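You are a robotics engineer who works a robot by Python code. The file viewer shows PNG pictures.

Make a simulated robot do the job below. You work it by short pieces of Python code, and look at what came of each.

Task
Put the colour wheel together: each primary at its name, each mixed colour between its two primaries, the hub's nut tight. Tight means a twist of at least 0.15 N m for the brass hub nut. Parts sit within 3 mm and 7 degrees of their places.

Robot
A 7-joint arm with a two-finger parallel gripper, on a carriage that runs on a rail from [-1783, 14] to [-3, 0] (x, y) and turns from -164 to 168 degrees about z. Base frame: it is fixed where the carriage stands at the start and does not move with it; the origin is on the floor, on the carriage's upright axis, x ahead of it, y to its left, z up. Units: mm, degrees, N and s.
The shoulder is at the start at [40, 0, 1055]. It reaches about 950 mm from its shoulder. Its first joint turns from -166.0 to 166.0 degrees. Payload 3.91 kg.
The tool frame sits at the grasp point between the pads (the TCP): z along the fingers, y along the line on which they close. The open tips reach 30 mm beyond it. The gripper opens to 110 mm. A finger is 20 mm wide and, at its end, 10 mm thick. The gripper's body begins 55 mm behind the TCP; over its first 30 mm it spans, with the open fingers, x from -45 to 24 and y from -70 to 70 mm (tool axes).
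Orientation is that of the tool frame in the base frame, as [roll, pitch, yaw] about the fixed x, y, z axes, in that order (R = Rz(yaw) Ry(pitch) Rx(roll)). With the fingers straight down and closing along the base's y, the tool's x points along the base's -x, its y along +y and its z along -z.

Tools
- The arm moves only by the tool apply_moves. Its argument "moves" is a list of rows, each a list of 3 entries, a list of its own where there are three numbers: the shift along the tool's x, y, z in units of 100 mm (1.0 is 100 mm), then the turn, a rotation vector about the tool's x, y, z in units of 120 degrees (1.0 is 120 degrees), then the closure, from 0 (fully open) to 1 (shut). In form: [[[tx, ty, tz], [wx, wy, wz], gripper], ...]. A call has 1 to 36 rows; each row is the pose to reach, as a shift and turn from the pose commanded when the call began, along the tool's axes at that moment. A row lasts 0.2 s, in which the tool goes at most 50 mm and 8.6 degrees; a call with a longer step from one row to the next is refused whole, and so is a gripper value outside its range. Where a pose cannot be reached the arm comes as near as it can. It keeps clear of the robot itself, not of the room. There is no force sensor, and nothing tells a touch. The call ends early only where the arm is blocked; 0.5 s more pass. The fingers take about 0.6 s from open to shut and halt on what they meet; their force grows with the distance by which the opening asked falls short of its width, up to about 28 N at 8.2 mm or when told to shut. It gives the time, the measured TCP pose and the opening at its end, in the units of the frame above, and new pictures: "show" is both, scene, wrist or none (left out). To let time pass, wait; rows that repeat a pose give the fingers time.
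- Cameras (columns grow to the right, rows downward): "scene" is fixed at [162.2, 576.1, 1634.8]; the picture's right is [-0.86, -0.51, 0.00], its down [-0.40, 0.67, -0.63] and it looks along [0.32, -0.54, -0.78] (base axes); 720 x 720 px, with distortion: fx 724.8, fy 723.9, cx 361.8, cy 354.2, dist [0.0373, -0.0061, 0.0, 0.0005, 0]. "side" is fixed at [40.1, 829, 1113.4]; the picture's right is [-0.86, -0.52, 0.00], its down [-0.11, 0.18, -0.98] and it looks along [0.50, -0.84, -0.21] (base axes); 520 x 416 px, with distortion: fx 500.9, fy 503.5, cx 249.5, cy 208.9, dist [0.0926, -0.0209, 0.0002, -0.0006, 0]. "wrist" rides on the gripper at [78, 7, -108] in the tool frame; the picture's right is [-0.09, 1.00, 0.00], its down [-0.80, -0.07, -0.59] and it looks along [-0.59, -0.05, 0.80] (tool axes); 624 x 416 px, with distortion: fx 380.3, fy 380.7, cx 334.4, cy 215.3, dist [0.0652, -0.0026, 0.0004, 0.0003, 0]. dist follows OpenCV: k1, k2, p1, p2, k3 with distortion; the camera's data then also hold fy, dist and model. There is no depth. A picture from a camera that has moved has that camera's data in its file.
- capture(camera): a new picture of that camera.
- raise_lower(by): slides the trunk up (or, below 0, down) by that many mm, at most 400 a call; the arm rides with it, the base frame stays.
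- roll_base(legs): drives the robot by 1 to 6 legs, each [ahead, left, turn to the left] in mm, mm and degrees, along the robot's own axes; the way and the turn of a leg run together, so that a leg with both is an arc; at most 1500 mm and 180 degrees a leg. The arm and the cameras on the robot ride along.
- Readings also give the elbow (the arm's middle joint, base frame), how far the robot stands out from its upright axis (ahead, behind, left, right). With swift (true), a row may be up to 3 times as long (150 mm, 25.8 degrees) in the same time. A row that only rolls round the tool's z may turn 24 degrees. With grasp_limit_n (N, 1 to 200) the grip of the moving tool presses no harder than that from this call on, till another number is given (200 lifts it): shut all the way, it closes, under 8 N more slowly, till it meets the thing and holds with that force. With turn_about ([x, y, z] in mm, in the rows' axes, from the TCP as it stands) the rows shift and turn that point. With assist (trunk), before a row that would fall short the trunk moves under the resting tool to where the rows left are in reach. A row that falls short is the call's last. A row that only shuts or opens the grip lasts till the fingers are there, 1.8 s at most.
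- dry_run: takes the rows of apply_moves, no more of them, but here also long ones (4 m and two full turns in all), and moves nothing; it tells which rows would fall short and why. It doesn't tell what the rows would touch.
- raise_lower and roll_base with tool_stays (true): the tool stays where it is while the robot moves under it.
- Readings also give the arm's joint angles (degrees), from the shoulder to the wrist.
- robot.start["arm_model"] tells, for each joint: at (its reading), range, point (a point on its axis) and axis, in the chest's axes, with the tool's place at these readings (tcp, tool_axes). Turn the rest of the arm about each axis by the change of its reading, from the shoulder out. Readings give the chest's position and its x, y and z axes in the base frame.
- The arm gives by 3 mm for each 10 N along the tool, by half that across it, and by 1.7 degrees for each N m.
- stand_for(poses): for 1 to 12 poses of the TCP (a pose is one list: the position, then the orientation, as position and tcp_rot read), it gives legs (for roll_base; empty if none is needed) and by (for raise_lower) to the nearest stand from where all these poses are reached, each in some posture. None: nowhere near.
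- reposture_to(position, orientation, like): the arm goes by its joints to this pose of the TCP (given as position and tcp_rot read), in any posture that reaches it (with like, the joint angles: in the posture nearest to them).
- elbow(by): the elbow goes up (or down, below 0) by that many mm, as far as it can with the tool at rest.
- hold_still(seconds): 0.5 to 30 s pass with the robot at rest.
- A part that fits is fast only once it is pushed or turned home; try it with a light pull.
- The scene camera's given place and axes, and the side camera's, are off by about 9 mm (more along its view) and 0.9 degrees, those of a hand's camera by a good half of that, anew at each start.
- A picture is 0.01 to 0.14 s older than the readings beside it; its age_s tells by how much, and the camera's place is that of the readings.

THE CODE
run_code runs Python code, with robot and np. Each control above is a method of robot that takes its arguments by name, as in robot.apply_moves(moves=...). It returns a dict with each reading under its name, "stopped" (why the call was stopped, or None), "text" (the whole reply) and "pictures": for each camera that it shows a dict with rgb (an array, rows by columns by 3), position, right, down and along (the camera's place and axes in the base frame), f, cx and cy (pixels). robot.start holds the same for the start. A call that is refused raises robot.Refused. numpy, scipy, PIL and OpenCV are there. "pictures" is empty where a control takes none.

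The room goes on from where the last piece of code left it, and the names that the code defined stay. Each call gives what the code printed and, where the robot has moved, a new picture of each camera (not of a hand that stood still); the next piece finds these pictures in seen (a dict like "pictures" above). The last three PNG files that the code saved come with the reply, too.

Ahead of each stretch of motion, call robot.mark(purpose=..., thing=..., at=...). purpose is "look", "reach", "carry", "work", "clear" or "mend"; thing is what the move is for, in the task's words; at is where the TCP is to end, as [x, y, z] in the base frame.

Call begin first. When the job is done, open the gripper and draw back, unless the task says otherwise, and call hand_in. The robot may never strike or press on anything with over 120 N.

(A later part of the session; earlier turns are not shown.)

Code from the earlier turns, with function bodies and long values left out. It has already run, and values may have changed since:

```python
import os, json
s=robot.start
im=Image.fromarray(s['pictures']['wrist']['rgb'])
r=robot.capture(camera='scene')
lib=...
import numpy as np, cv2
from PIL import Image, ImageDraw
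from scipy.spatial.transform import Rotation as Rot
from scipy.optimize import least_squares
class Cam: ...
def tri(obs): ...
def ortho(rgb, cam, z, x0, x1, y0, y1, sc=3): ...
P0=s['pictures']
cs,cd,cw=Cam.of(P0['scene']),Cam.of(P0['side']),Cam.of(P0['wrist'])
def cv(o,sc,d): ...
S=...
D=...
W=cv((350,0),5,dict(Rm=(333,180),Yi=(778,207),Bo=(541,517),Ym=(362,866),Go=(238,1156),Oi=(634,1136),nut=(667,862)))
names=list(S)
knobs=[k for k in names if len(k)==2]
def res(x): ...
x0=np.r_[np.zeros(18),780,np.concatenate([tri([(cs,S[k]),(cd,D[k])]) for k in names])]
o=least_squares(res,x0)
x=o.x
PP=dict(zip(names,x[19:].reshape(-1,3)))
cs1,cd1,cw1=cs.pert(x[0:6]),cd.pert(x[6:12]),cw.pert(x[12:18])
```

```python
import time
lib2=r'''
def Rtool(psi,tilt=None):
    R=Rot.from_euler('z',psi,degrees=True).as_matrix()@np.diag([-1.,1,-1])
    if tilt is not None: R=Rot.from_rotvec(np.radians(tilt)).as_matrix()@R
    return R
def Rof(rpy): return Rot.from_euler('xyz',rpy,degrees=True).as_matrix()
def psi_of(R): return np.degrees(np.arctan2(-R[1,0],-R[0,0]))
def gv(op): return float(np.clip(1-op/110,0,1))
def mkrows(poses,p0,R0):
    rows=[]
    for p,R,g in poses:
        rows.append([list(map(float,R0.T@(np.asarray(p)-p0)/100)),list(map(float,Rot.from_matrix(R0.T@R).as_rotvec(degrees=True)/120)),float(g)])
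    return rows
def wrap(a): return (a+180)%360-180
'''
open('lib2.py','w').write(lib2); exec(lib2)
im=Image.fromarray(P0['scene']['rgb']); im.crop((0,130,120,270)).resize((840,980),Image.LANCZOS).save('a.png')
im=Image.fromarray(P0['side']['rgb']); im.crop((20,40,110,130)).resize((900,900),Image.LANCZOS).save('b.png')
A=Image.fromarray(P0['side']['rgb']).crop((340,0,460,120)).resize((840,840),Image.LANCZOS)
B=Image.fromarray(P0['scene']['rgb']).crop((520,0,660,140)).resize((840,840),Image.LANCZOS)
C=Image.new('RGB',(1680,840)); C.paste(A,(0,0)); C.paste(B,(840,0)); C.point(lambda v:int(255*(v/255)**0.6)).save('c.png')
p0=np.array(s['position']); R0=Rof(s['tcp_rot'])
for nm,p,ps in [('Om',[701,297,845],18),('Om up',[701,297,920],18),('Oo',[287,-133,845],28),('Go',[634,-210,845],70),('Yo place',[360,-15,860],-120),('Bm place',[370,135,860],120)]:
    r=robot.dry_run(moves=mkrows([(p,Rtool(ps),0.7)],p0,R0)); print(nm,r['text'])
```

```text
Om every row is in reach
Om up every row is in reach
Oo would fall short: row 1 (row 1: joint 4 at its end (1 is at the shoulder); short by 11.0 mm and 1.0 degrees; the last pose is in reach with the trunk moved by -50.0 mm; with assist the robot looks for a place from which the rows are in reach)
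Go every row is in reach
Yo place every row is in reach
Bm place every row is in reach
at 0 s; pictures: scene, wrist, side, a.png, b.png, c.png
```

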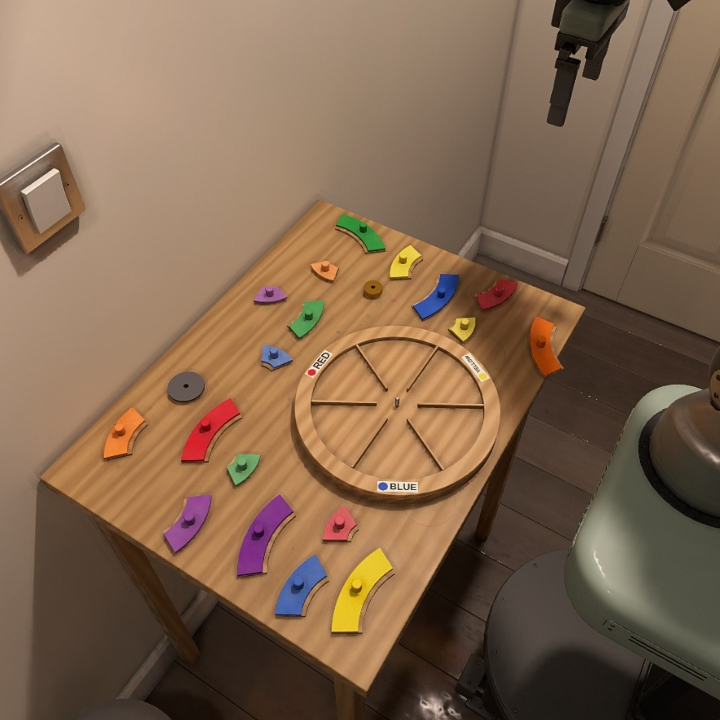

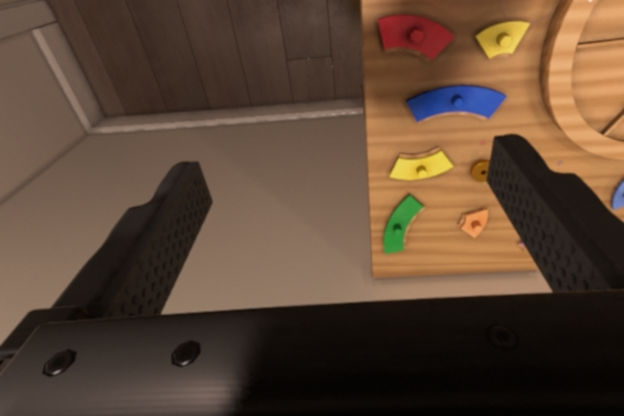

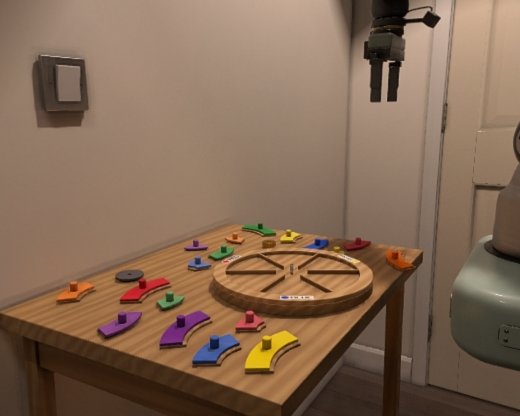

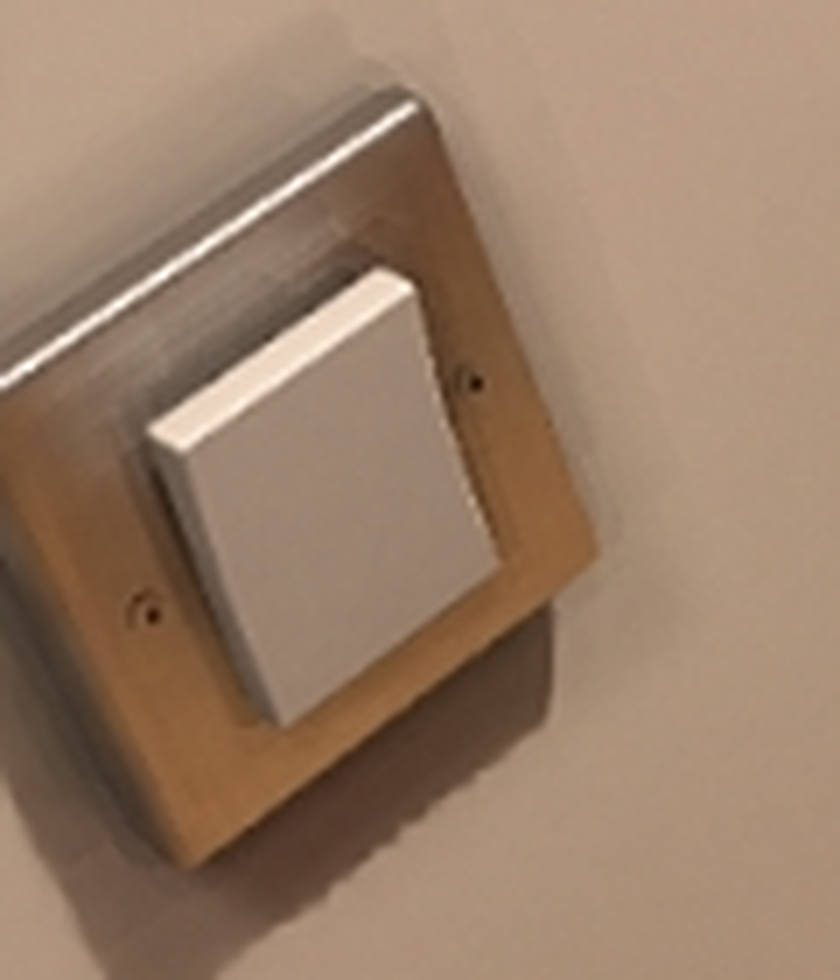

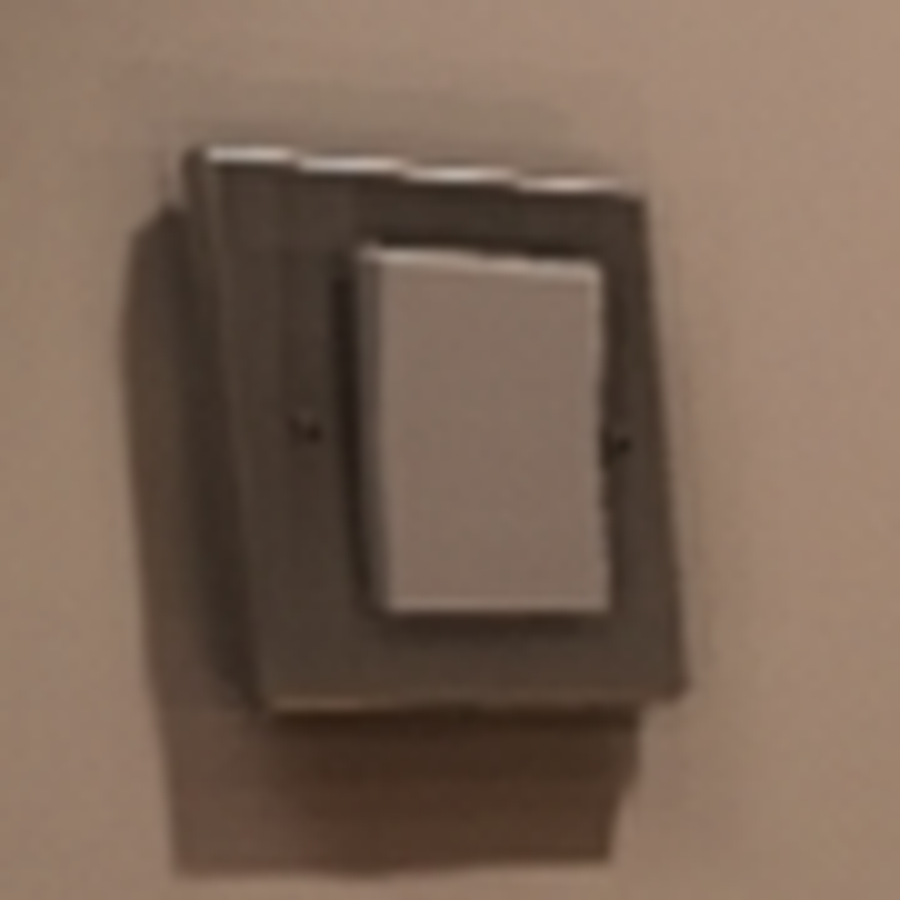

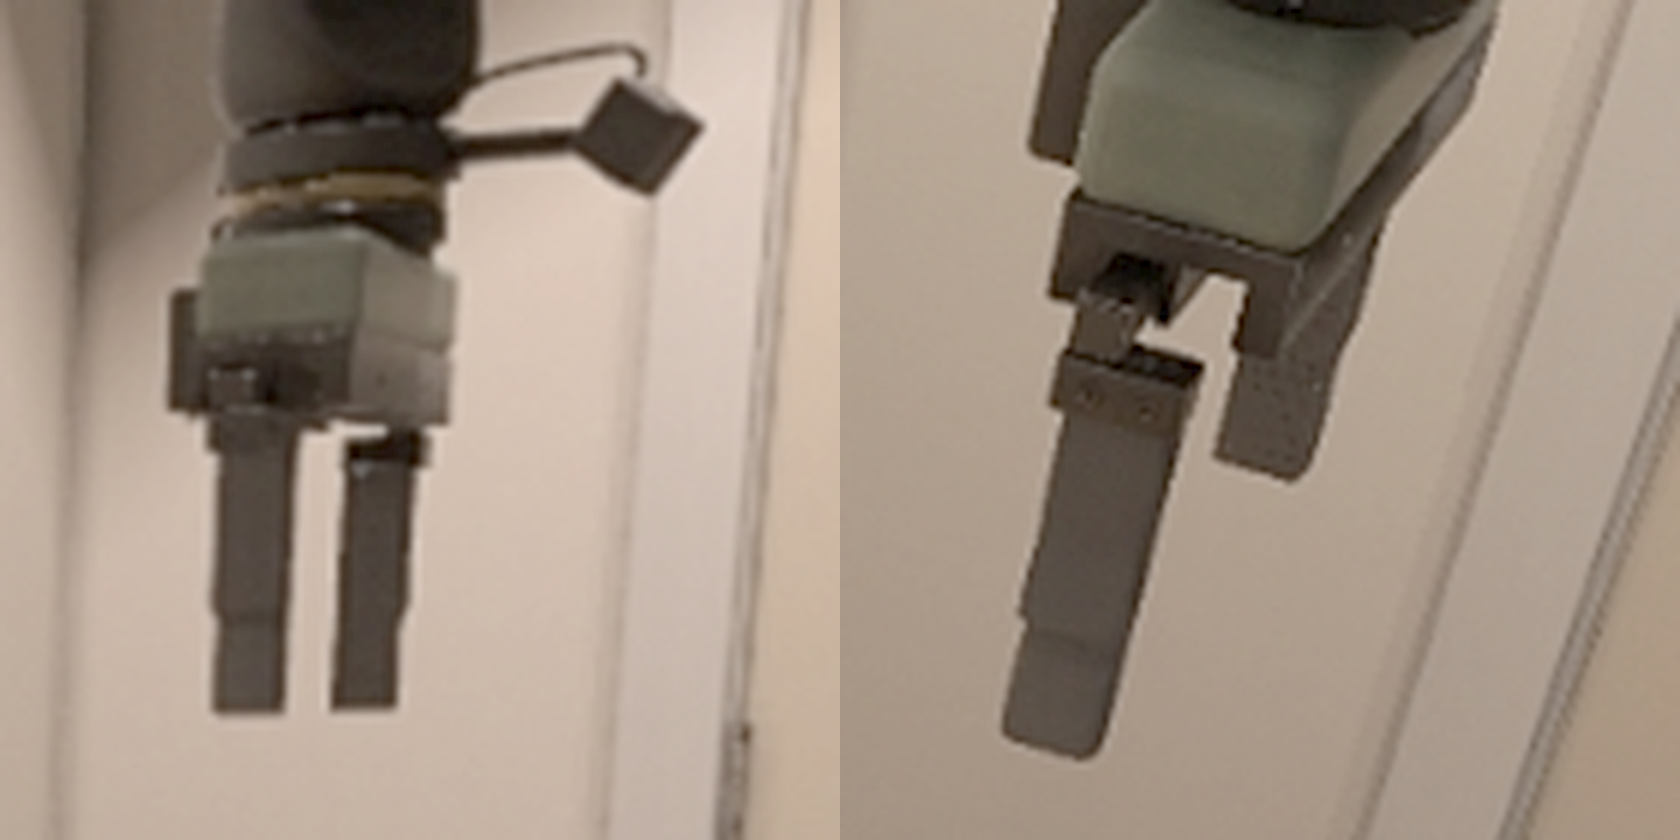

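```python
for a,b in [((150,612),(310,432)),((475,383),(622,446)),((185,452),(380,262)),((597,550),(688,690))]:
    print(tri([(cs1,np.array(a)/7+(0,130)-.5),(cd1,np.array(b)/10+(20,40)-.5)]).round(0))
for dz in (60,80,100,120):
  for nm,p,ps in [('Om',[701,297,845],18),('Om up',[701,297,895],18),('Om far',[712,297,885],18),('Oo',[287,-133,845],28),('Oo near',[280,-128,845],28)]:
    r=robot.dry_run(moves=mkrows([(np.array(p)+[0,0,dz],Rtool(ps),0.7)],p0,R0)); print(dz,nm,r['text'][:120])
print(r)
```

```text
[ 743.  272. 1145.]
[ 743.  211. 1145.]
[ 734.  262. 1171.]
[ 744.  200. 1105.]
60 Om every row is in reach
60 Om up every row is in reach
60 Om far every row is in reach
60 Oo every row is in reach
60 Oo near would fall short: row 1 (row 1: joint 4 at its end (1 is at the shoulder); short by 13.0 mm and 1.0 degrees; the last po
80 Om every row is in reach
80 Om up every row is in reach
80 Om far every row is in reach
80 Oo every row is in reach
80 Oo near would fall short: row 1 (row 1: joint 4 at its end (1 is at the shoulder); short by 5.0 mm and 0.0 degrees; the last pos
100 Om every row is in reach
100 Om up every row is in reach
100 Om far every row is in reach
100 Oo every row is in reach
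100 Oo near every row is in reach
120 Om every row is in reach
120 Om up every row is in reach
120 Om far would fall short: row 1 (row 1: the arm is stretched; short by 8.0 mm and 0.0 degrees; the last pose is in reach with th
120 Oo every row is in reach
120 Oo near every row is in reach
{'stopped': None, 'text': 'every row is in reach', 'every row is in reach': '', 'pictures': {}}
at 0 s; pictures: scene, wrist, side
```

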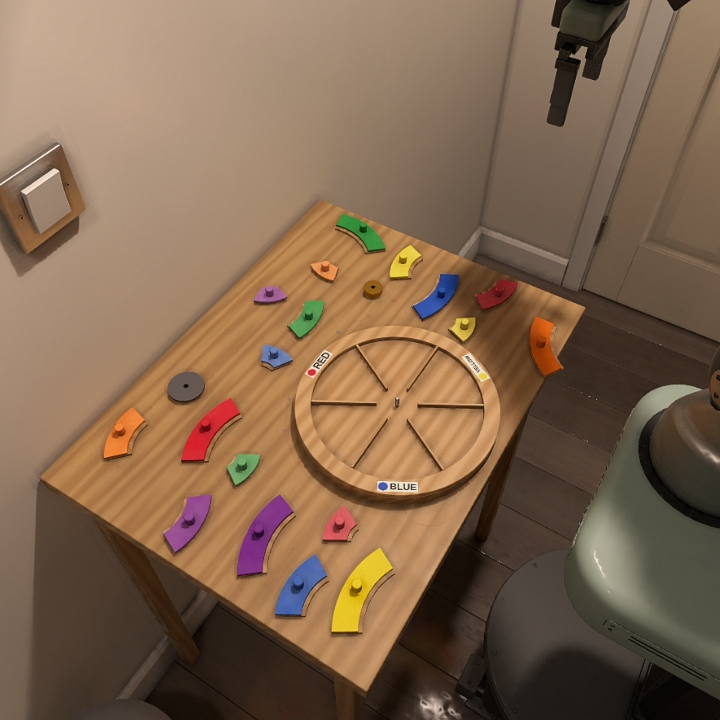

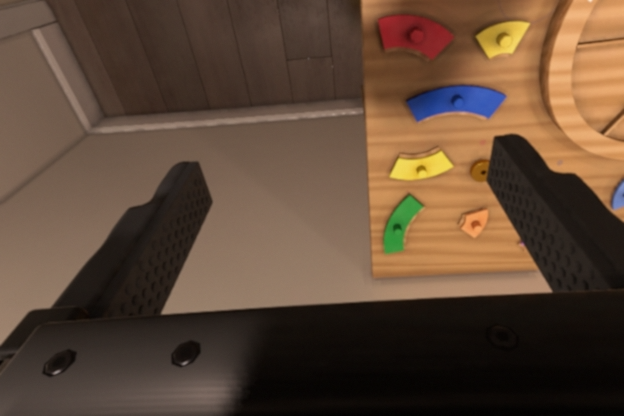

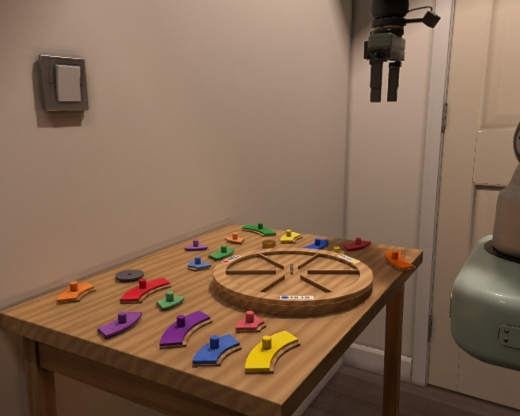

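```python
lib3=r'''
from scipy.interpolate import CubicSpline, PchipInterpolator
LOG=[]   # every stop: readings and pictures
def note(r,tag):
    e=dict(tag=tag,p=np.array(r['position']),R=Rof(r['tcp_rot']),op=r['opening'],j=r['joint angles'],t=r['t'],cp=ST['p'].copy(),cR=ST['R'].copy(),pics=dict(r['pictures']),chest=r.get('chest position'))
    if 'wrist' not in e['pics']: e['pics'].update(robot.capture(camera='wrist')['pictures'])
    if 'scene' not in e['pics']: e['pics'].update(robot.capture(camera='scene')['pictures'])
    e['pics'].update(robot.capture(camera='side')['pictures'])
    LOG.append(e)
    dR=Rot.from_matrix(e['R']@ST['R'].T).as_rotvec(degrees=True)
    print(f"[{len(LOG)-1}] {tag} t={e['t']} p={e['p']} psi={psi_of(e['R']):.1f} op={e['op']} err={(e['p']-ST['p']).round(1)} dR={dR.round(2)} j={e['j']} chestz={e['chest'][2]} stopped={r['stopped']}")
    return e
def send(poses,tag,**kw):
    r=None
    for i in range(0,len(poses),36):
        ch=poses[i:i+36]
        r=robot.apply_moves(moves=mkrows(ch,ST['p'],ST['R']),**kw)
        ST['p']=np.array(ch[-1][0],float); ST['R']=ch[-1][1]; ST['g']=ch[-1][2]
        if r['stopped'] or 'short' in r['text']:
            print('!!!',r['text']); ST['bad']=True; break
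    return note(r,tag)
def line(p1,psi1,op1,n=None,tilt1=None,v=38,ease=True):
    p0=ST['p']; psi0=ST['psi']; t0=ST['tilt']; g0=ST['g']; p1=np.array(p1,float)
    t1=np.zeros(3) if tilt1 is None else np.array(tilt1,float)
    g1=gv(op1)
    if n is None: n=int(max(2,np.ceil(1.3*np.linalg.norm(p1-p0)/v),np.ceil(1.3*np.hypot(psi1-psi0,np.linalg.norm(t1-t0))/8.2)))
    out=[]
    for i in range(1,n+1):
        u=i/n
        if ease: u=0.45*u+0.55*(3*u*u-2*u**3)
        out.append((p0+(p1-p0)*u,Rtool(psi0+(psi1-psi0)*u,t0+(t1-t0)*u),g0+(g1-g0)*u))
    ST['psi']=psi1; ST['tilt']=t1
    return out
'''
open('lib3.py','w').write(lib3); exec(lib3)
ST=dict(p=p0.copy(),R=Rtool(0),g=0.0,psi=0.0,tilt=np.zeros(3),bad=False)
LOG.append(dict(tag='start',p=p0.copy(),R=R0,op=s['opening'],j=s['joint angles'],t=0,cp=p0.copy(),cR=Rtool(0),pics=P0))
robot.mark(purpose='reach',thing='outer blue piece',at=[455,-145,845])
r=robot.raise_lower(by=-90); print(r['text'])
ST['p']=ST['p']+[0,0,-90]
note(r,'trunk')
```

```text
t: 1.6
position: [364.5, -275.7, 1049.1]
tcp_rot: [179.9, 0.0, 180.0]
opening: 109.9
joint angles: [39.6, 5.5, -0.7, 104.3, 0.1, 70.2, -40.3]
elbow: [98.1, -48.2, 1342.3]
trunk travel left (down, up): [-410.0, 180.0]
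robot x, y, heading: [-3.0, -2.7, -0.2]
stands out: [420.0, 1994.0, 243.0, 345.0]
chest position: [0.7, -0.3, 966.0]
chest axes: [[1.0, 0.0, 0.0], [0.0, 1.0, 0.0], [0.0, 0.0, 1.0]]
[1] trunk t=1.6 p=[ 364.5 -275.7 1049.1] psi=-0.0 op=109.9 err=[-1.6 -2.1  1.3] dR=[ 0.1 -0.  -0. ] j=[39.6, 5.5, -0.7, 104.3, 0.1, 70.2, -40.3] chestz=966.0 stopped=None
at 2 s; pictures: scene, wrist, side
```

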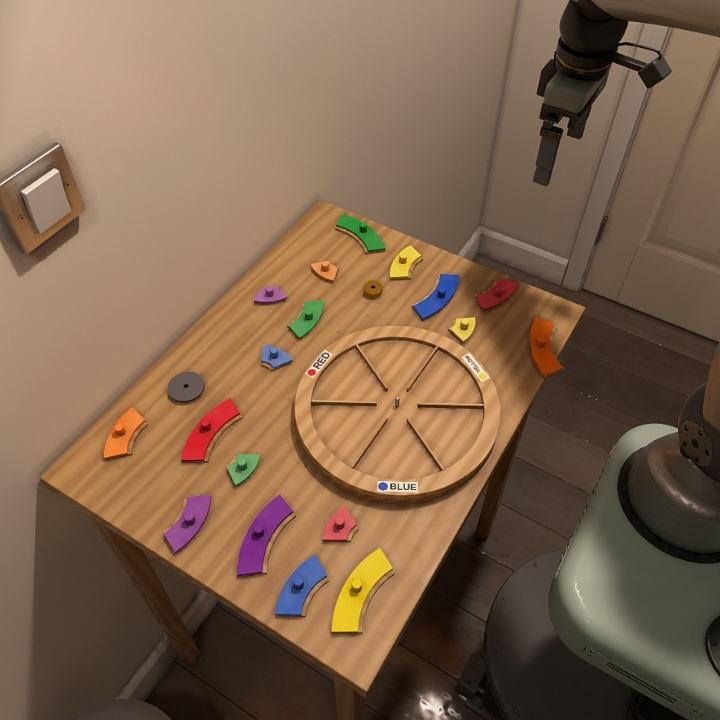

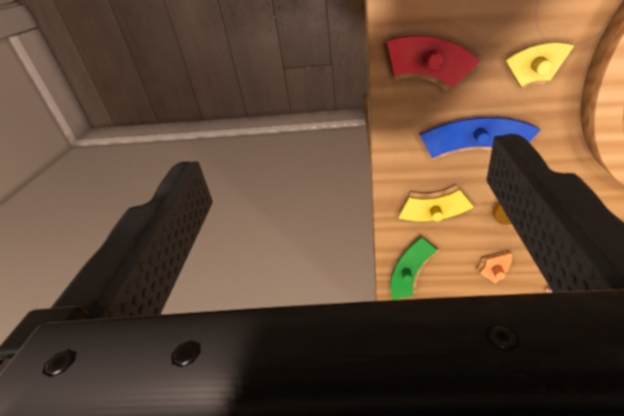

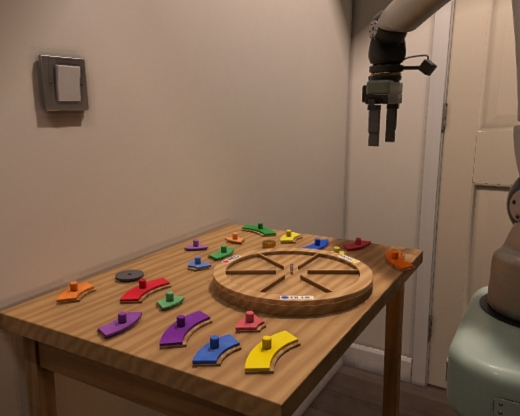

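```python
ST['p']=np.array([365.3,-274.7,1048.5]); LOG[0]['cp']=ST['p']+[0,0,90]; LOG[1]['cp']=ST['p'].copy()
send(line([425,-180,965],7,66),'to Bo 1')
send(line([455,-145,895],10,32),'hover Bo')
Image.fromarray(LOG[2]['pics']['wrist']['rgb']).resize((1248,832),Image.LANCZOS).save('a.png')
Image.fromarray(LOG[3]['pics']['wrist']['rgb']).resize((1248,832),Image.LANCZOS).save('b.png')
```

```text
[2] to Bo 1 t=3.0 p=[ 425.  -178.7  964.8] psi=7.1 op=66.3 err=[ 0.   1.3 -0.2] dR=[ 0.04 -0.3   0.1 ] j=[30.1, 9.6, 5.8, 113.3, -1.0, 57.0, -30.9] chestz=966.0 stopped=None
[3] hover Bo t=4.1 p=[ 454.4 -143.8  895.7] psi=9.8 op=31.8 err=[-0.6  1.2  0.7] dR=[ 0.08  0.12 -0.2 ] j=[25.5, 17.6, 7.4, 115.3, -3.1, 47.5, -26.2] chestz=966.0 stopped=None
at 4 s; pictures: scene, wrist, side, a.png, b.png
```

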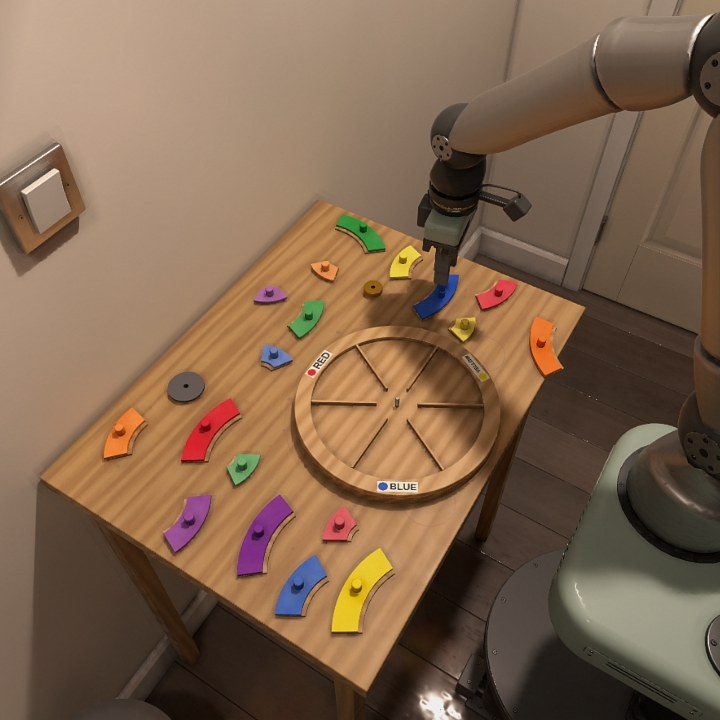

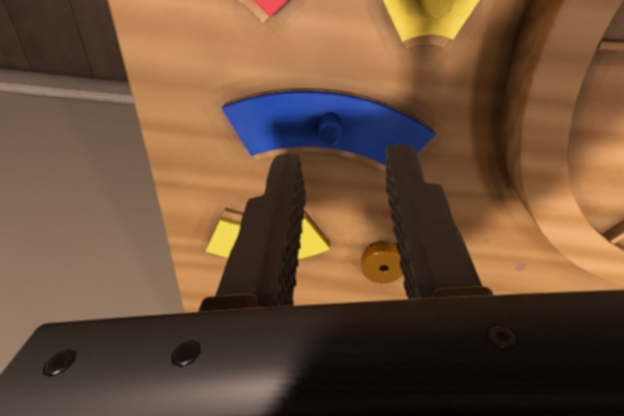

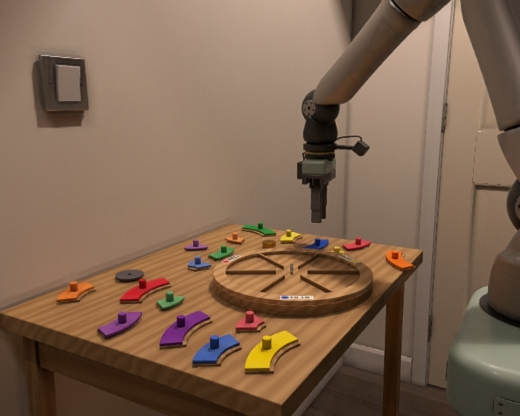

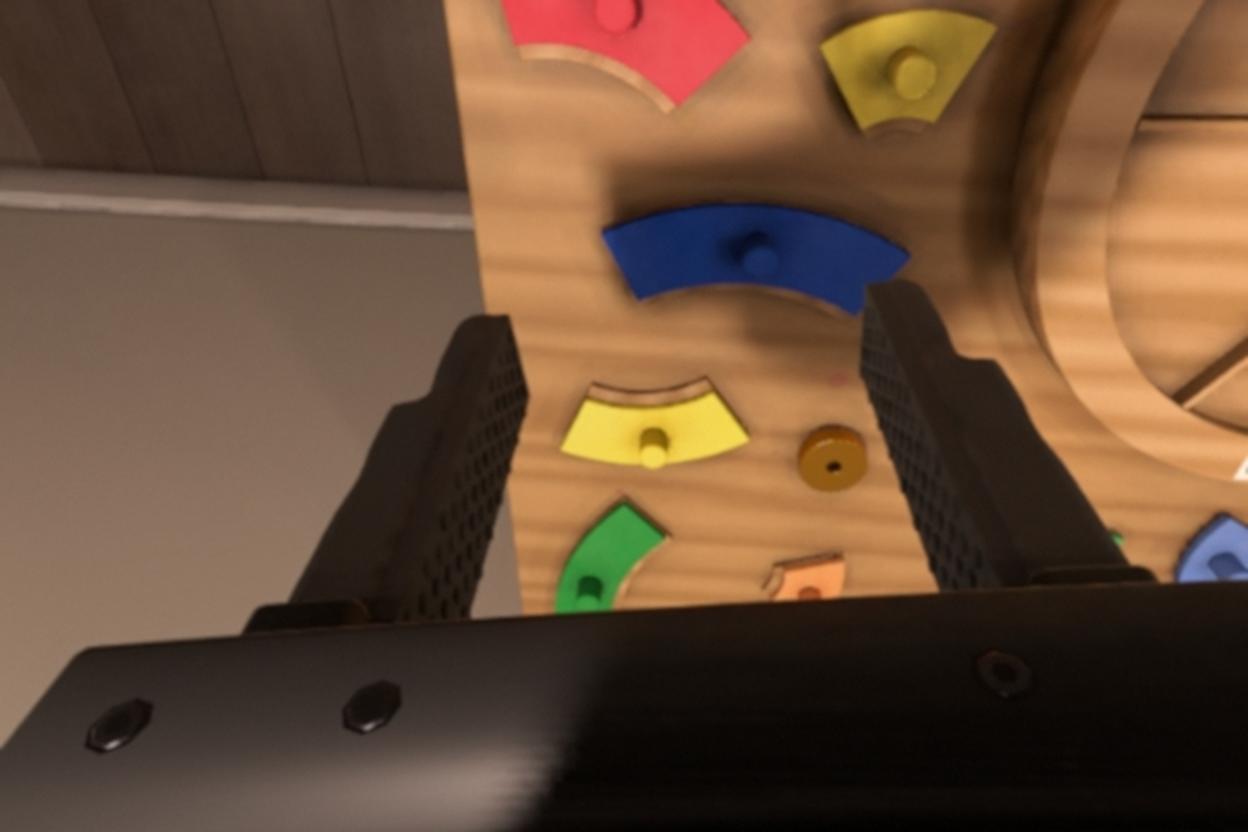

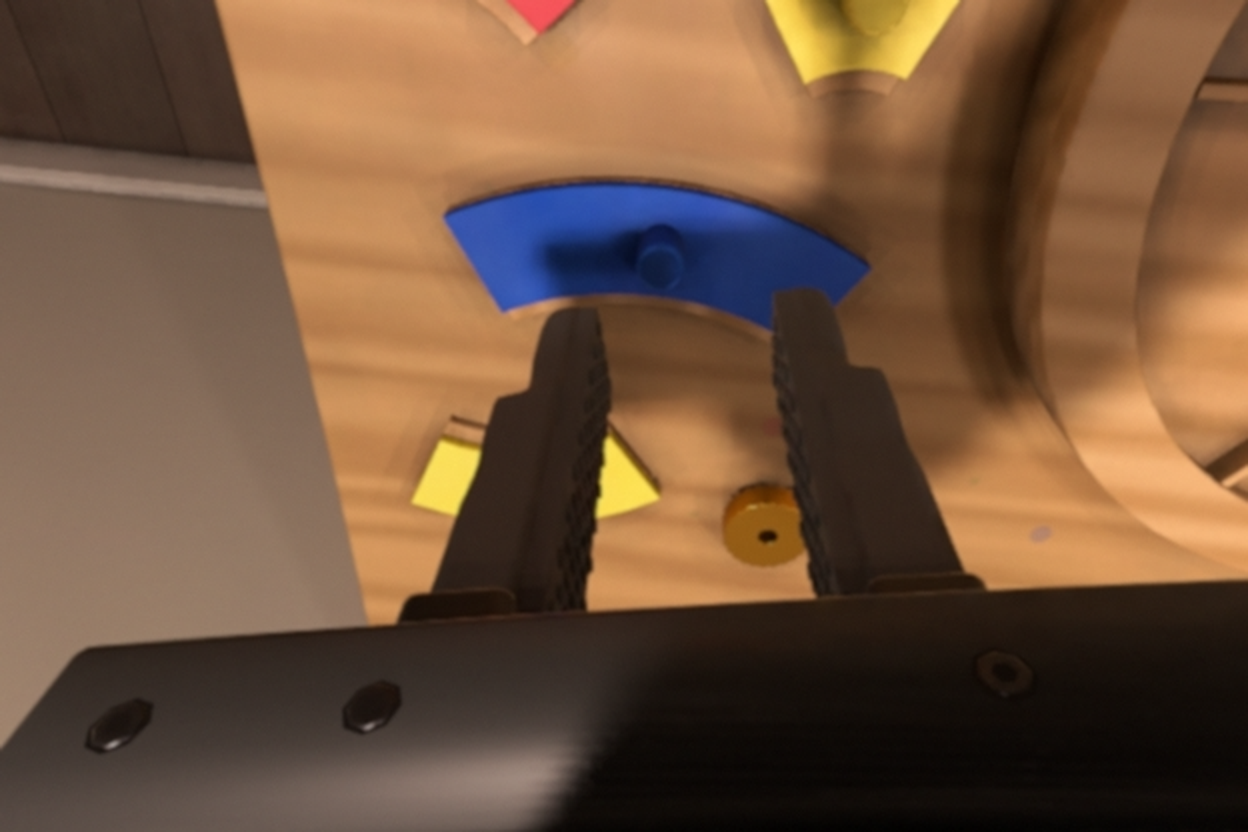

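```python
for e in LOG:
    c=Cam.of(e['pics']['wrist'])
    print((e['R'].T@(c.pos-e['p'])).round(2), Rot.from_matrix(e['R'].T@c.R).as_rotvec(degrees=True).round(2), (e['cR'].T@(c.pos-e['cp'])).round(2), Rot.from_matrix(e['cR'].T@c.R).as_rotvec(degrees=True).round(2))
def zoom(rgb,box,sc,pts=None,gamma=1,lines=None):
    a=Image.fromarray((255*(rgb/255.)**gamma).astype(np.uint8)).crop(box).resize(((box[2]-box[0])*sc,(box[3]-box[1])*sc),Image.BICUBIC)
    d=ImageDraw.Draw(a)
    f=lambda p:((p[0]+.5-box[0])*sc,(p[1]+.5-box[1])*sc)
    if pts is not None:
        for p in pts:
            x,y=f(p); d.ellipse([x-1.5,y-1.5,x+1.5,y+1.5],fill=(0,255,255))
    if lines is not None:
        for l in lines: d.line([f(p) for p in l],fill=(0,255,255),width=1)
    return a
def sheet(ims,nc):
    w=max(i.width for i in ims); h=max(i.height for i in ims)
    C=Image.new('RGB',(w*nc,h*((len(ims)+nc-1)//nc)))
    for k,i in enumerate(ims): C.paste(i,((k%nc)*w,(k//nc)*h))
    return C
HEp=np.mean([e['R'].T@(Cam.of(e['pics']['wrist']).pos-e['p']) for e in LOG],0)
HER=Rot.from_matrix([e['R'].T@Cam.of(e['pics']['wrist']).R for e in LOG]).mean().as_matrix()
he0=Cam(HEp,HER,cw.K,cw.dist)
ims=[]
for sg in (-1,1):
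  for i in (0,2,3):
    e=LOG[i]; y=sg*e['op']/2
    q=he0.proj([[10,y,30],[-10,y,30],[10,y+sg*10,30],[10,y,0],[-10,y,0]])
    u=int(q[0,0]); 
    ims.append(zoom(e['pics']['wrist']['rgb'],(u-30,125,u+30,215),9,q,0.5)); print(i,sg,u-30)
sheet(ims,3).save('a.png')
```

```text
[  78.8     6.59 -108.29] [-27.57 -30.32  91.4 ] [  78.     7.5 -107.6] [-27.64 -30.24  91.43]
[  77.2     7.79 -108.39] [-27.49 -30.3   91.47] [  78.     6.6 -109. ] [-27.56 -30.22  91.5 ]
[  77.79    6.84 -109.11] [-27.56 -30.09  91.62] [  78.21    7.99 -108.5 ] [-27.82 -30.28  91.48]
[  76.71    7.21 -107.35] [-27.43 -30.1   91.56] [  76.88    8.58 -108.2 ] [-27.39 -30.01  91.8 ]
0 -1 166
2 -1 219
3 -1 262
0 1 443
2 1 386
3 1 342
at 4 s; pictures: a.png
```

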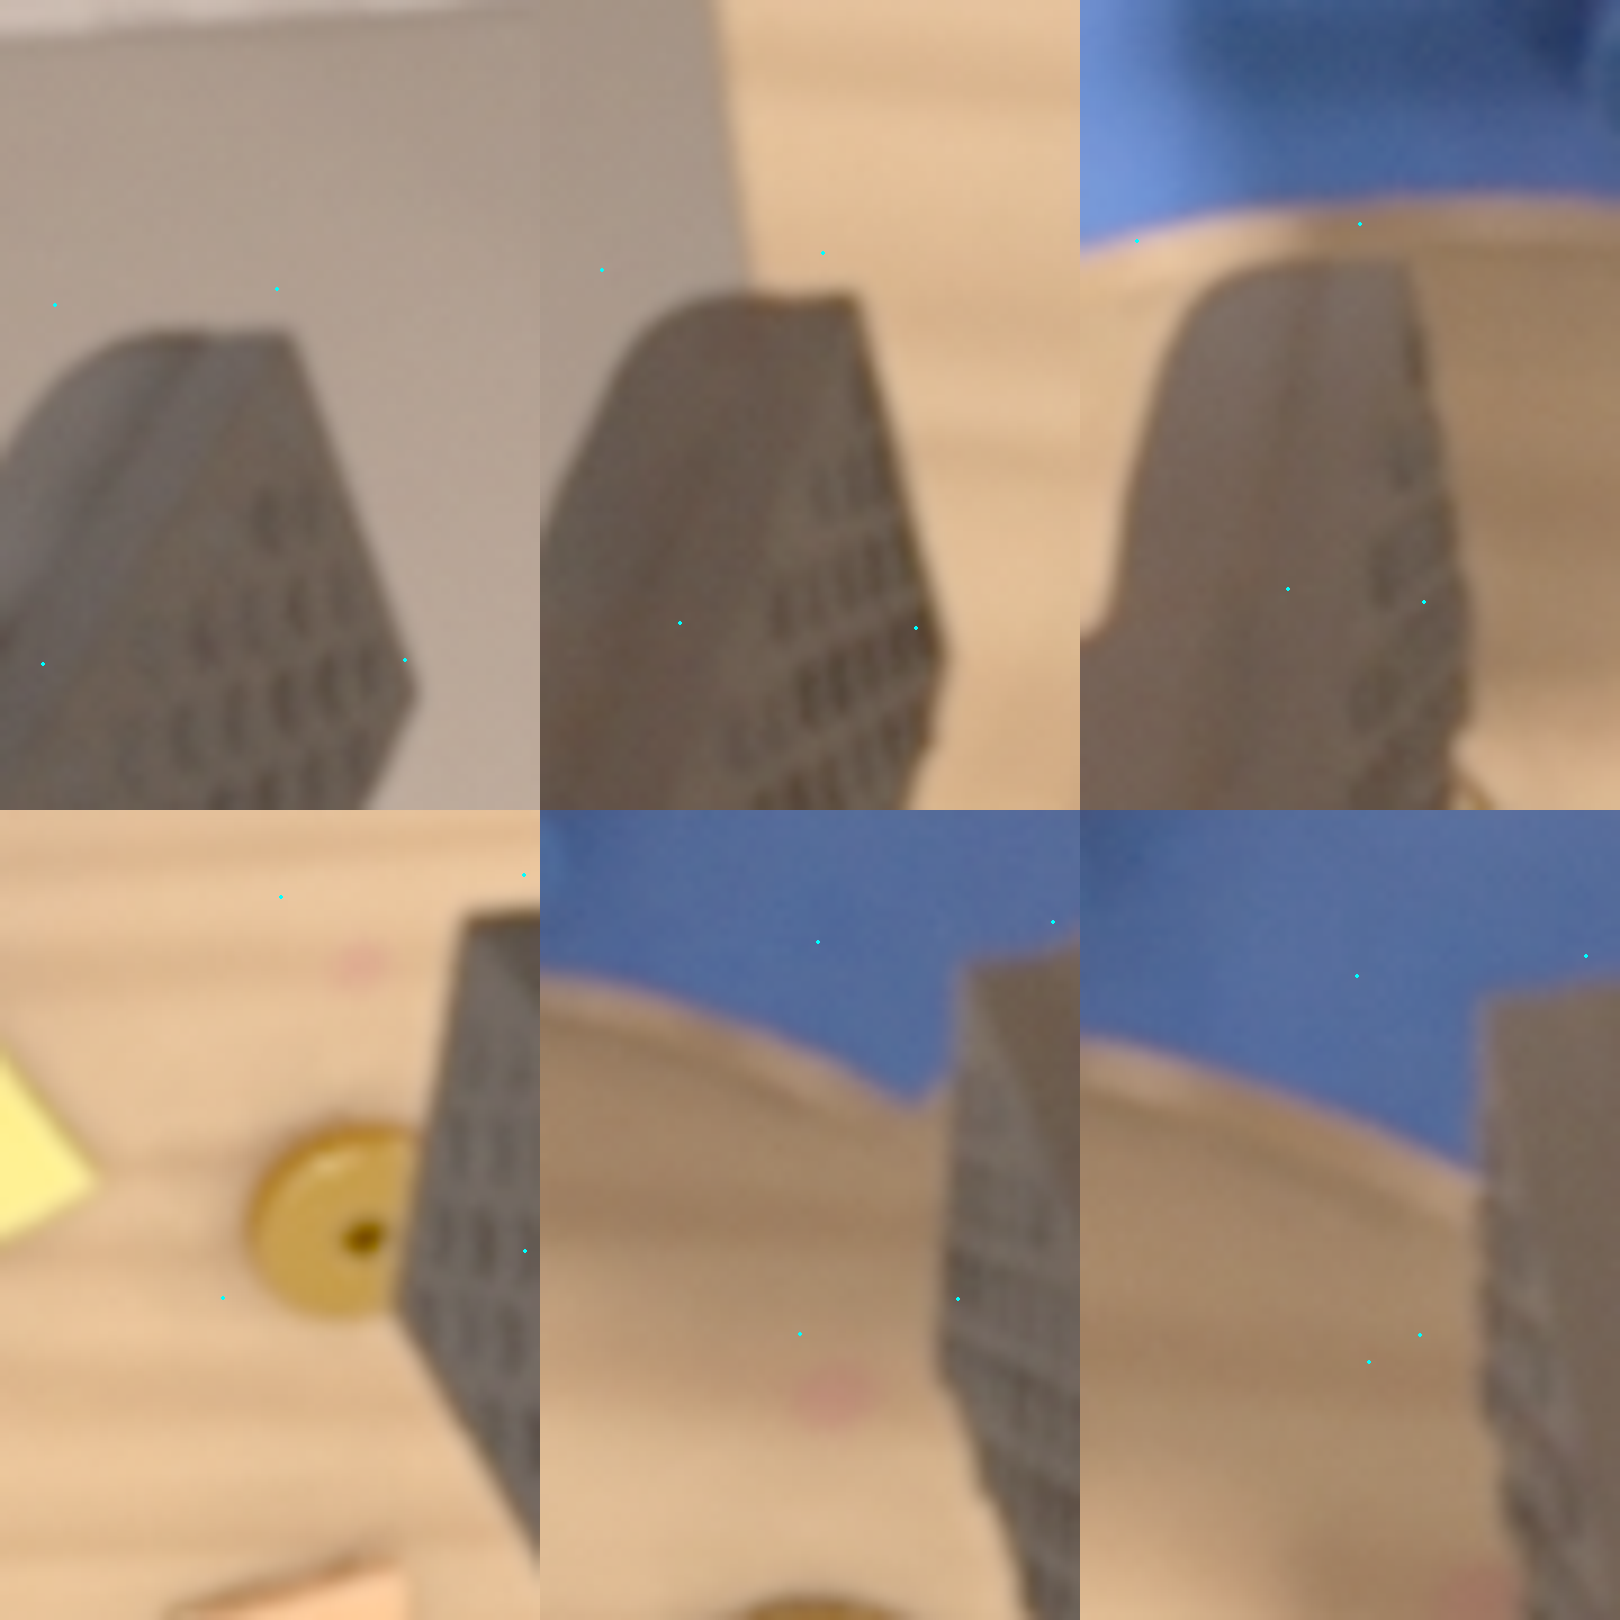

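```python
FT=[] # finger-tip observations: (tool point, pixel)
for i,sg,u0,near,far in [(0,-1,166,(293,331),(420,691)),(2,-1,219,(318,292),(408,660)),(3,-1,262,(328,262),None),(0,1,443,(464,103),(395,500)),(2,1,386,(423,156),(396,542)),(3,1,342,(402,186),None)]:
    op={0:110,2:66,3:32}[i]
    FT.append((1,sg,op,np.array(near)/9+(u0,125)-.5))
    if far: FT.append((-1,sg,op,np.array(far)/9+(u0,125)-.5))
def ftres(he,hw,dy,zt=30): return np.concatenate([he.proj([a*hw,sg*(op/2+dy),zt])-uv for a,sg,op,uv in FT])
o=least_squares(lambda x:np.r_[ftres(he0.pert(x[:6]),x[6],x[7])/0.3,x[:6]/[3,3,4,.35,.35,.35],(x[6]-10)/0.7,x[7]/0.5],np.r_[np.zeros(6),10,0])
print(o.x.round(2),ftres(he0.pert(o.x[:6]),o.x[6],o.x[7]).round(1)); he1=he0.pert(o.x[:6]); print(he1.pos)
def wcam(e,he,d=None):
    # tool pose implied by the picture's own camera data, then the calibrated mount
    c=Cam.of(e['pics']['wrist']); Rt=c.R@he0.R.T; pt=c.pos-Rt@he0.pos
    if d is not None: pt=pt+d[:3]; Rt=Rot.from_rotvec(np.radians(d[3:])).as_matrix()@Rt
    return Cam(pt+Rt@he.pos,Rt@he.R,he.K,he.dist)
ims=[Image.fromarray(ortho(e['pics']['wrist']['rgb'],wcam(e,he1),812,360,680,-260,-20,2.5)) for e in LOG]
sheet(ims,2).save('a.png')
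# nut hole and Ym knob triangulation
print(tri([(wcam(LOG[0],he1),W['nut']),(wcam(LOG[2],he1),np.array([834,466])/2-.5),(wcam(LOG[3],he1),np.array([767,536])/2-.5)]))
print(tri([(wcam(LOG[0],he1),W['Bo']),(wcam(LOG[2],he1),np.array([760,260])/2-.5),(wcam(LOG[3],he1),np.array([660,267])/2-.5)]))
```

```text
[-2.26 -2.01  7.22  0.03 -0.57  0.16  9.42  0.86] [-0.3  0.  -0.2  0.2  0.2 -0.1  0.4 -0.3 -0.1 -0.3 -0.2  0.  -0.   0.1
 -0.1 -0.2  0.1 -0.1  0.2  0.6]
[  75.16377496    4.61079024 -101.28549848]
[ 550.62547399 -109.8246164   816.89088012]
[ 458.83351381 -150.1777356   817.77771424]
at 4 s; pictures: a.png
```

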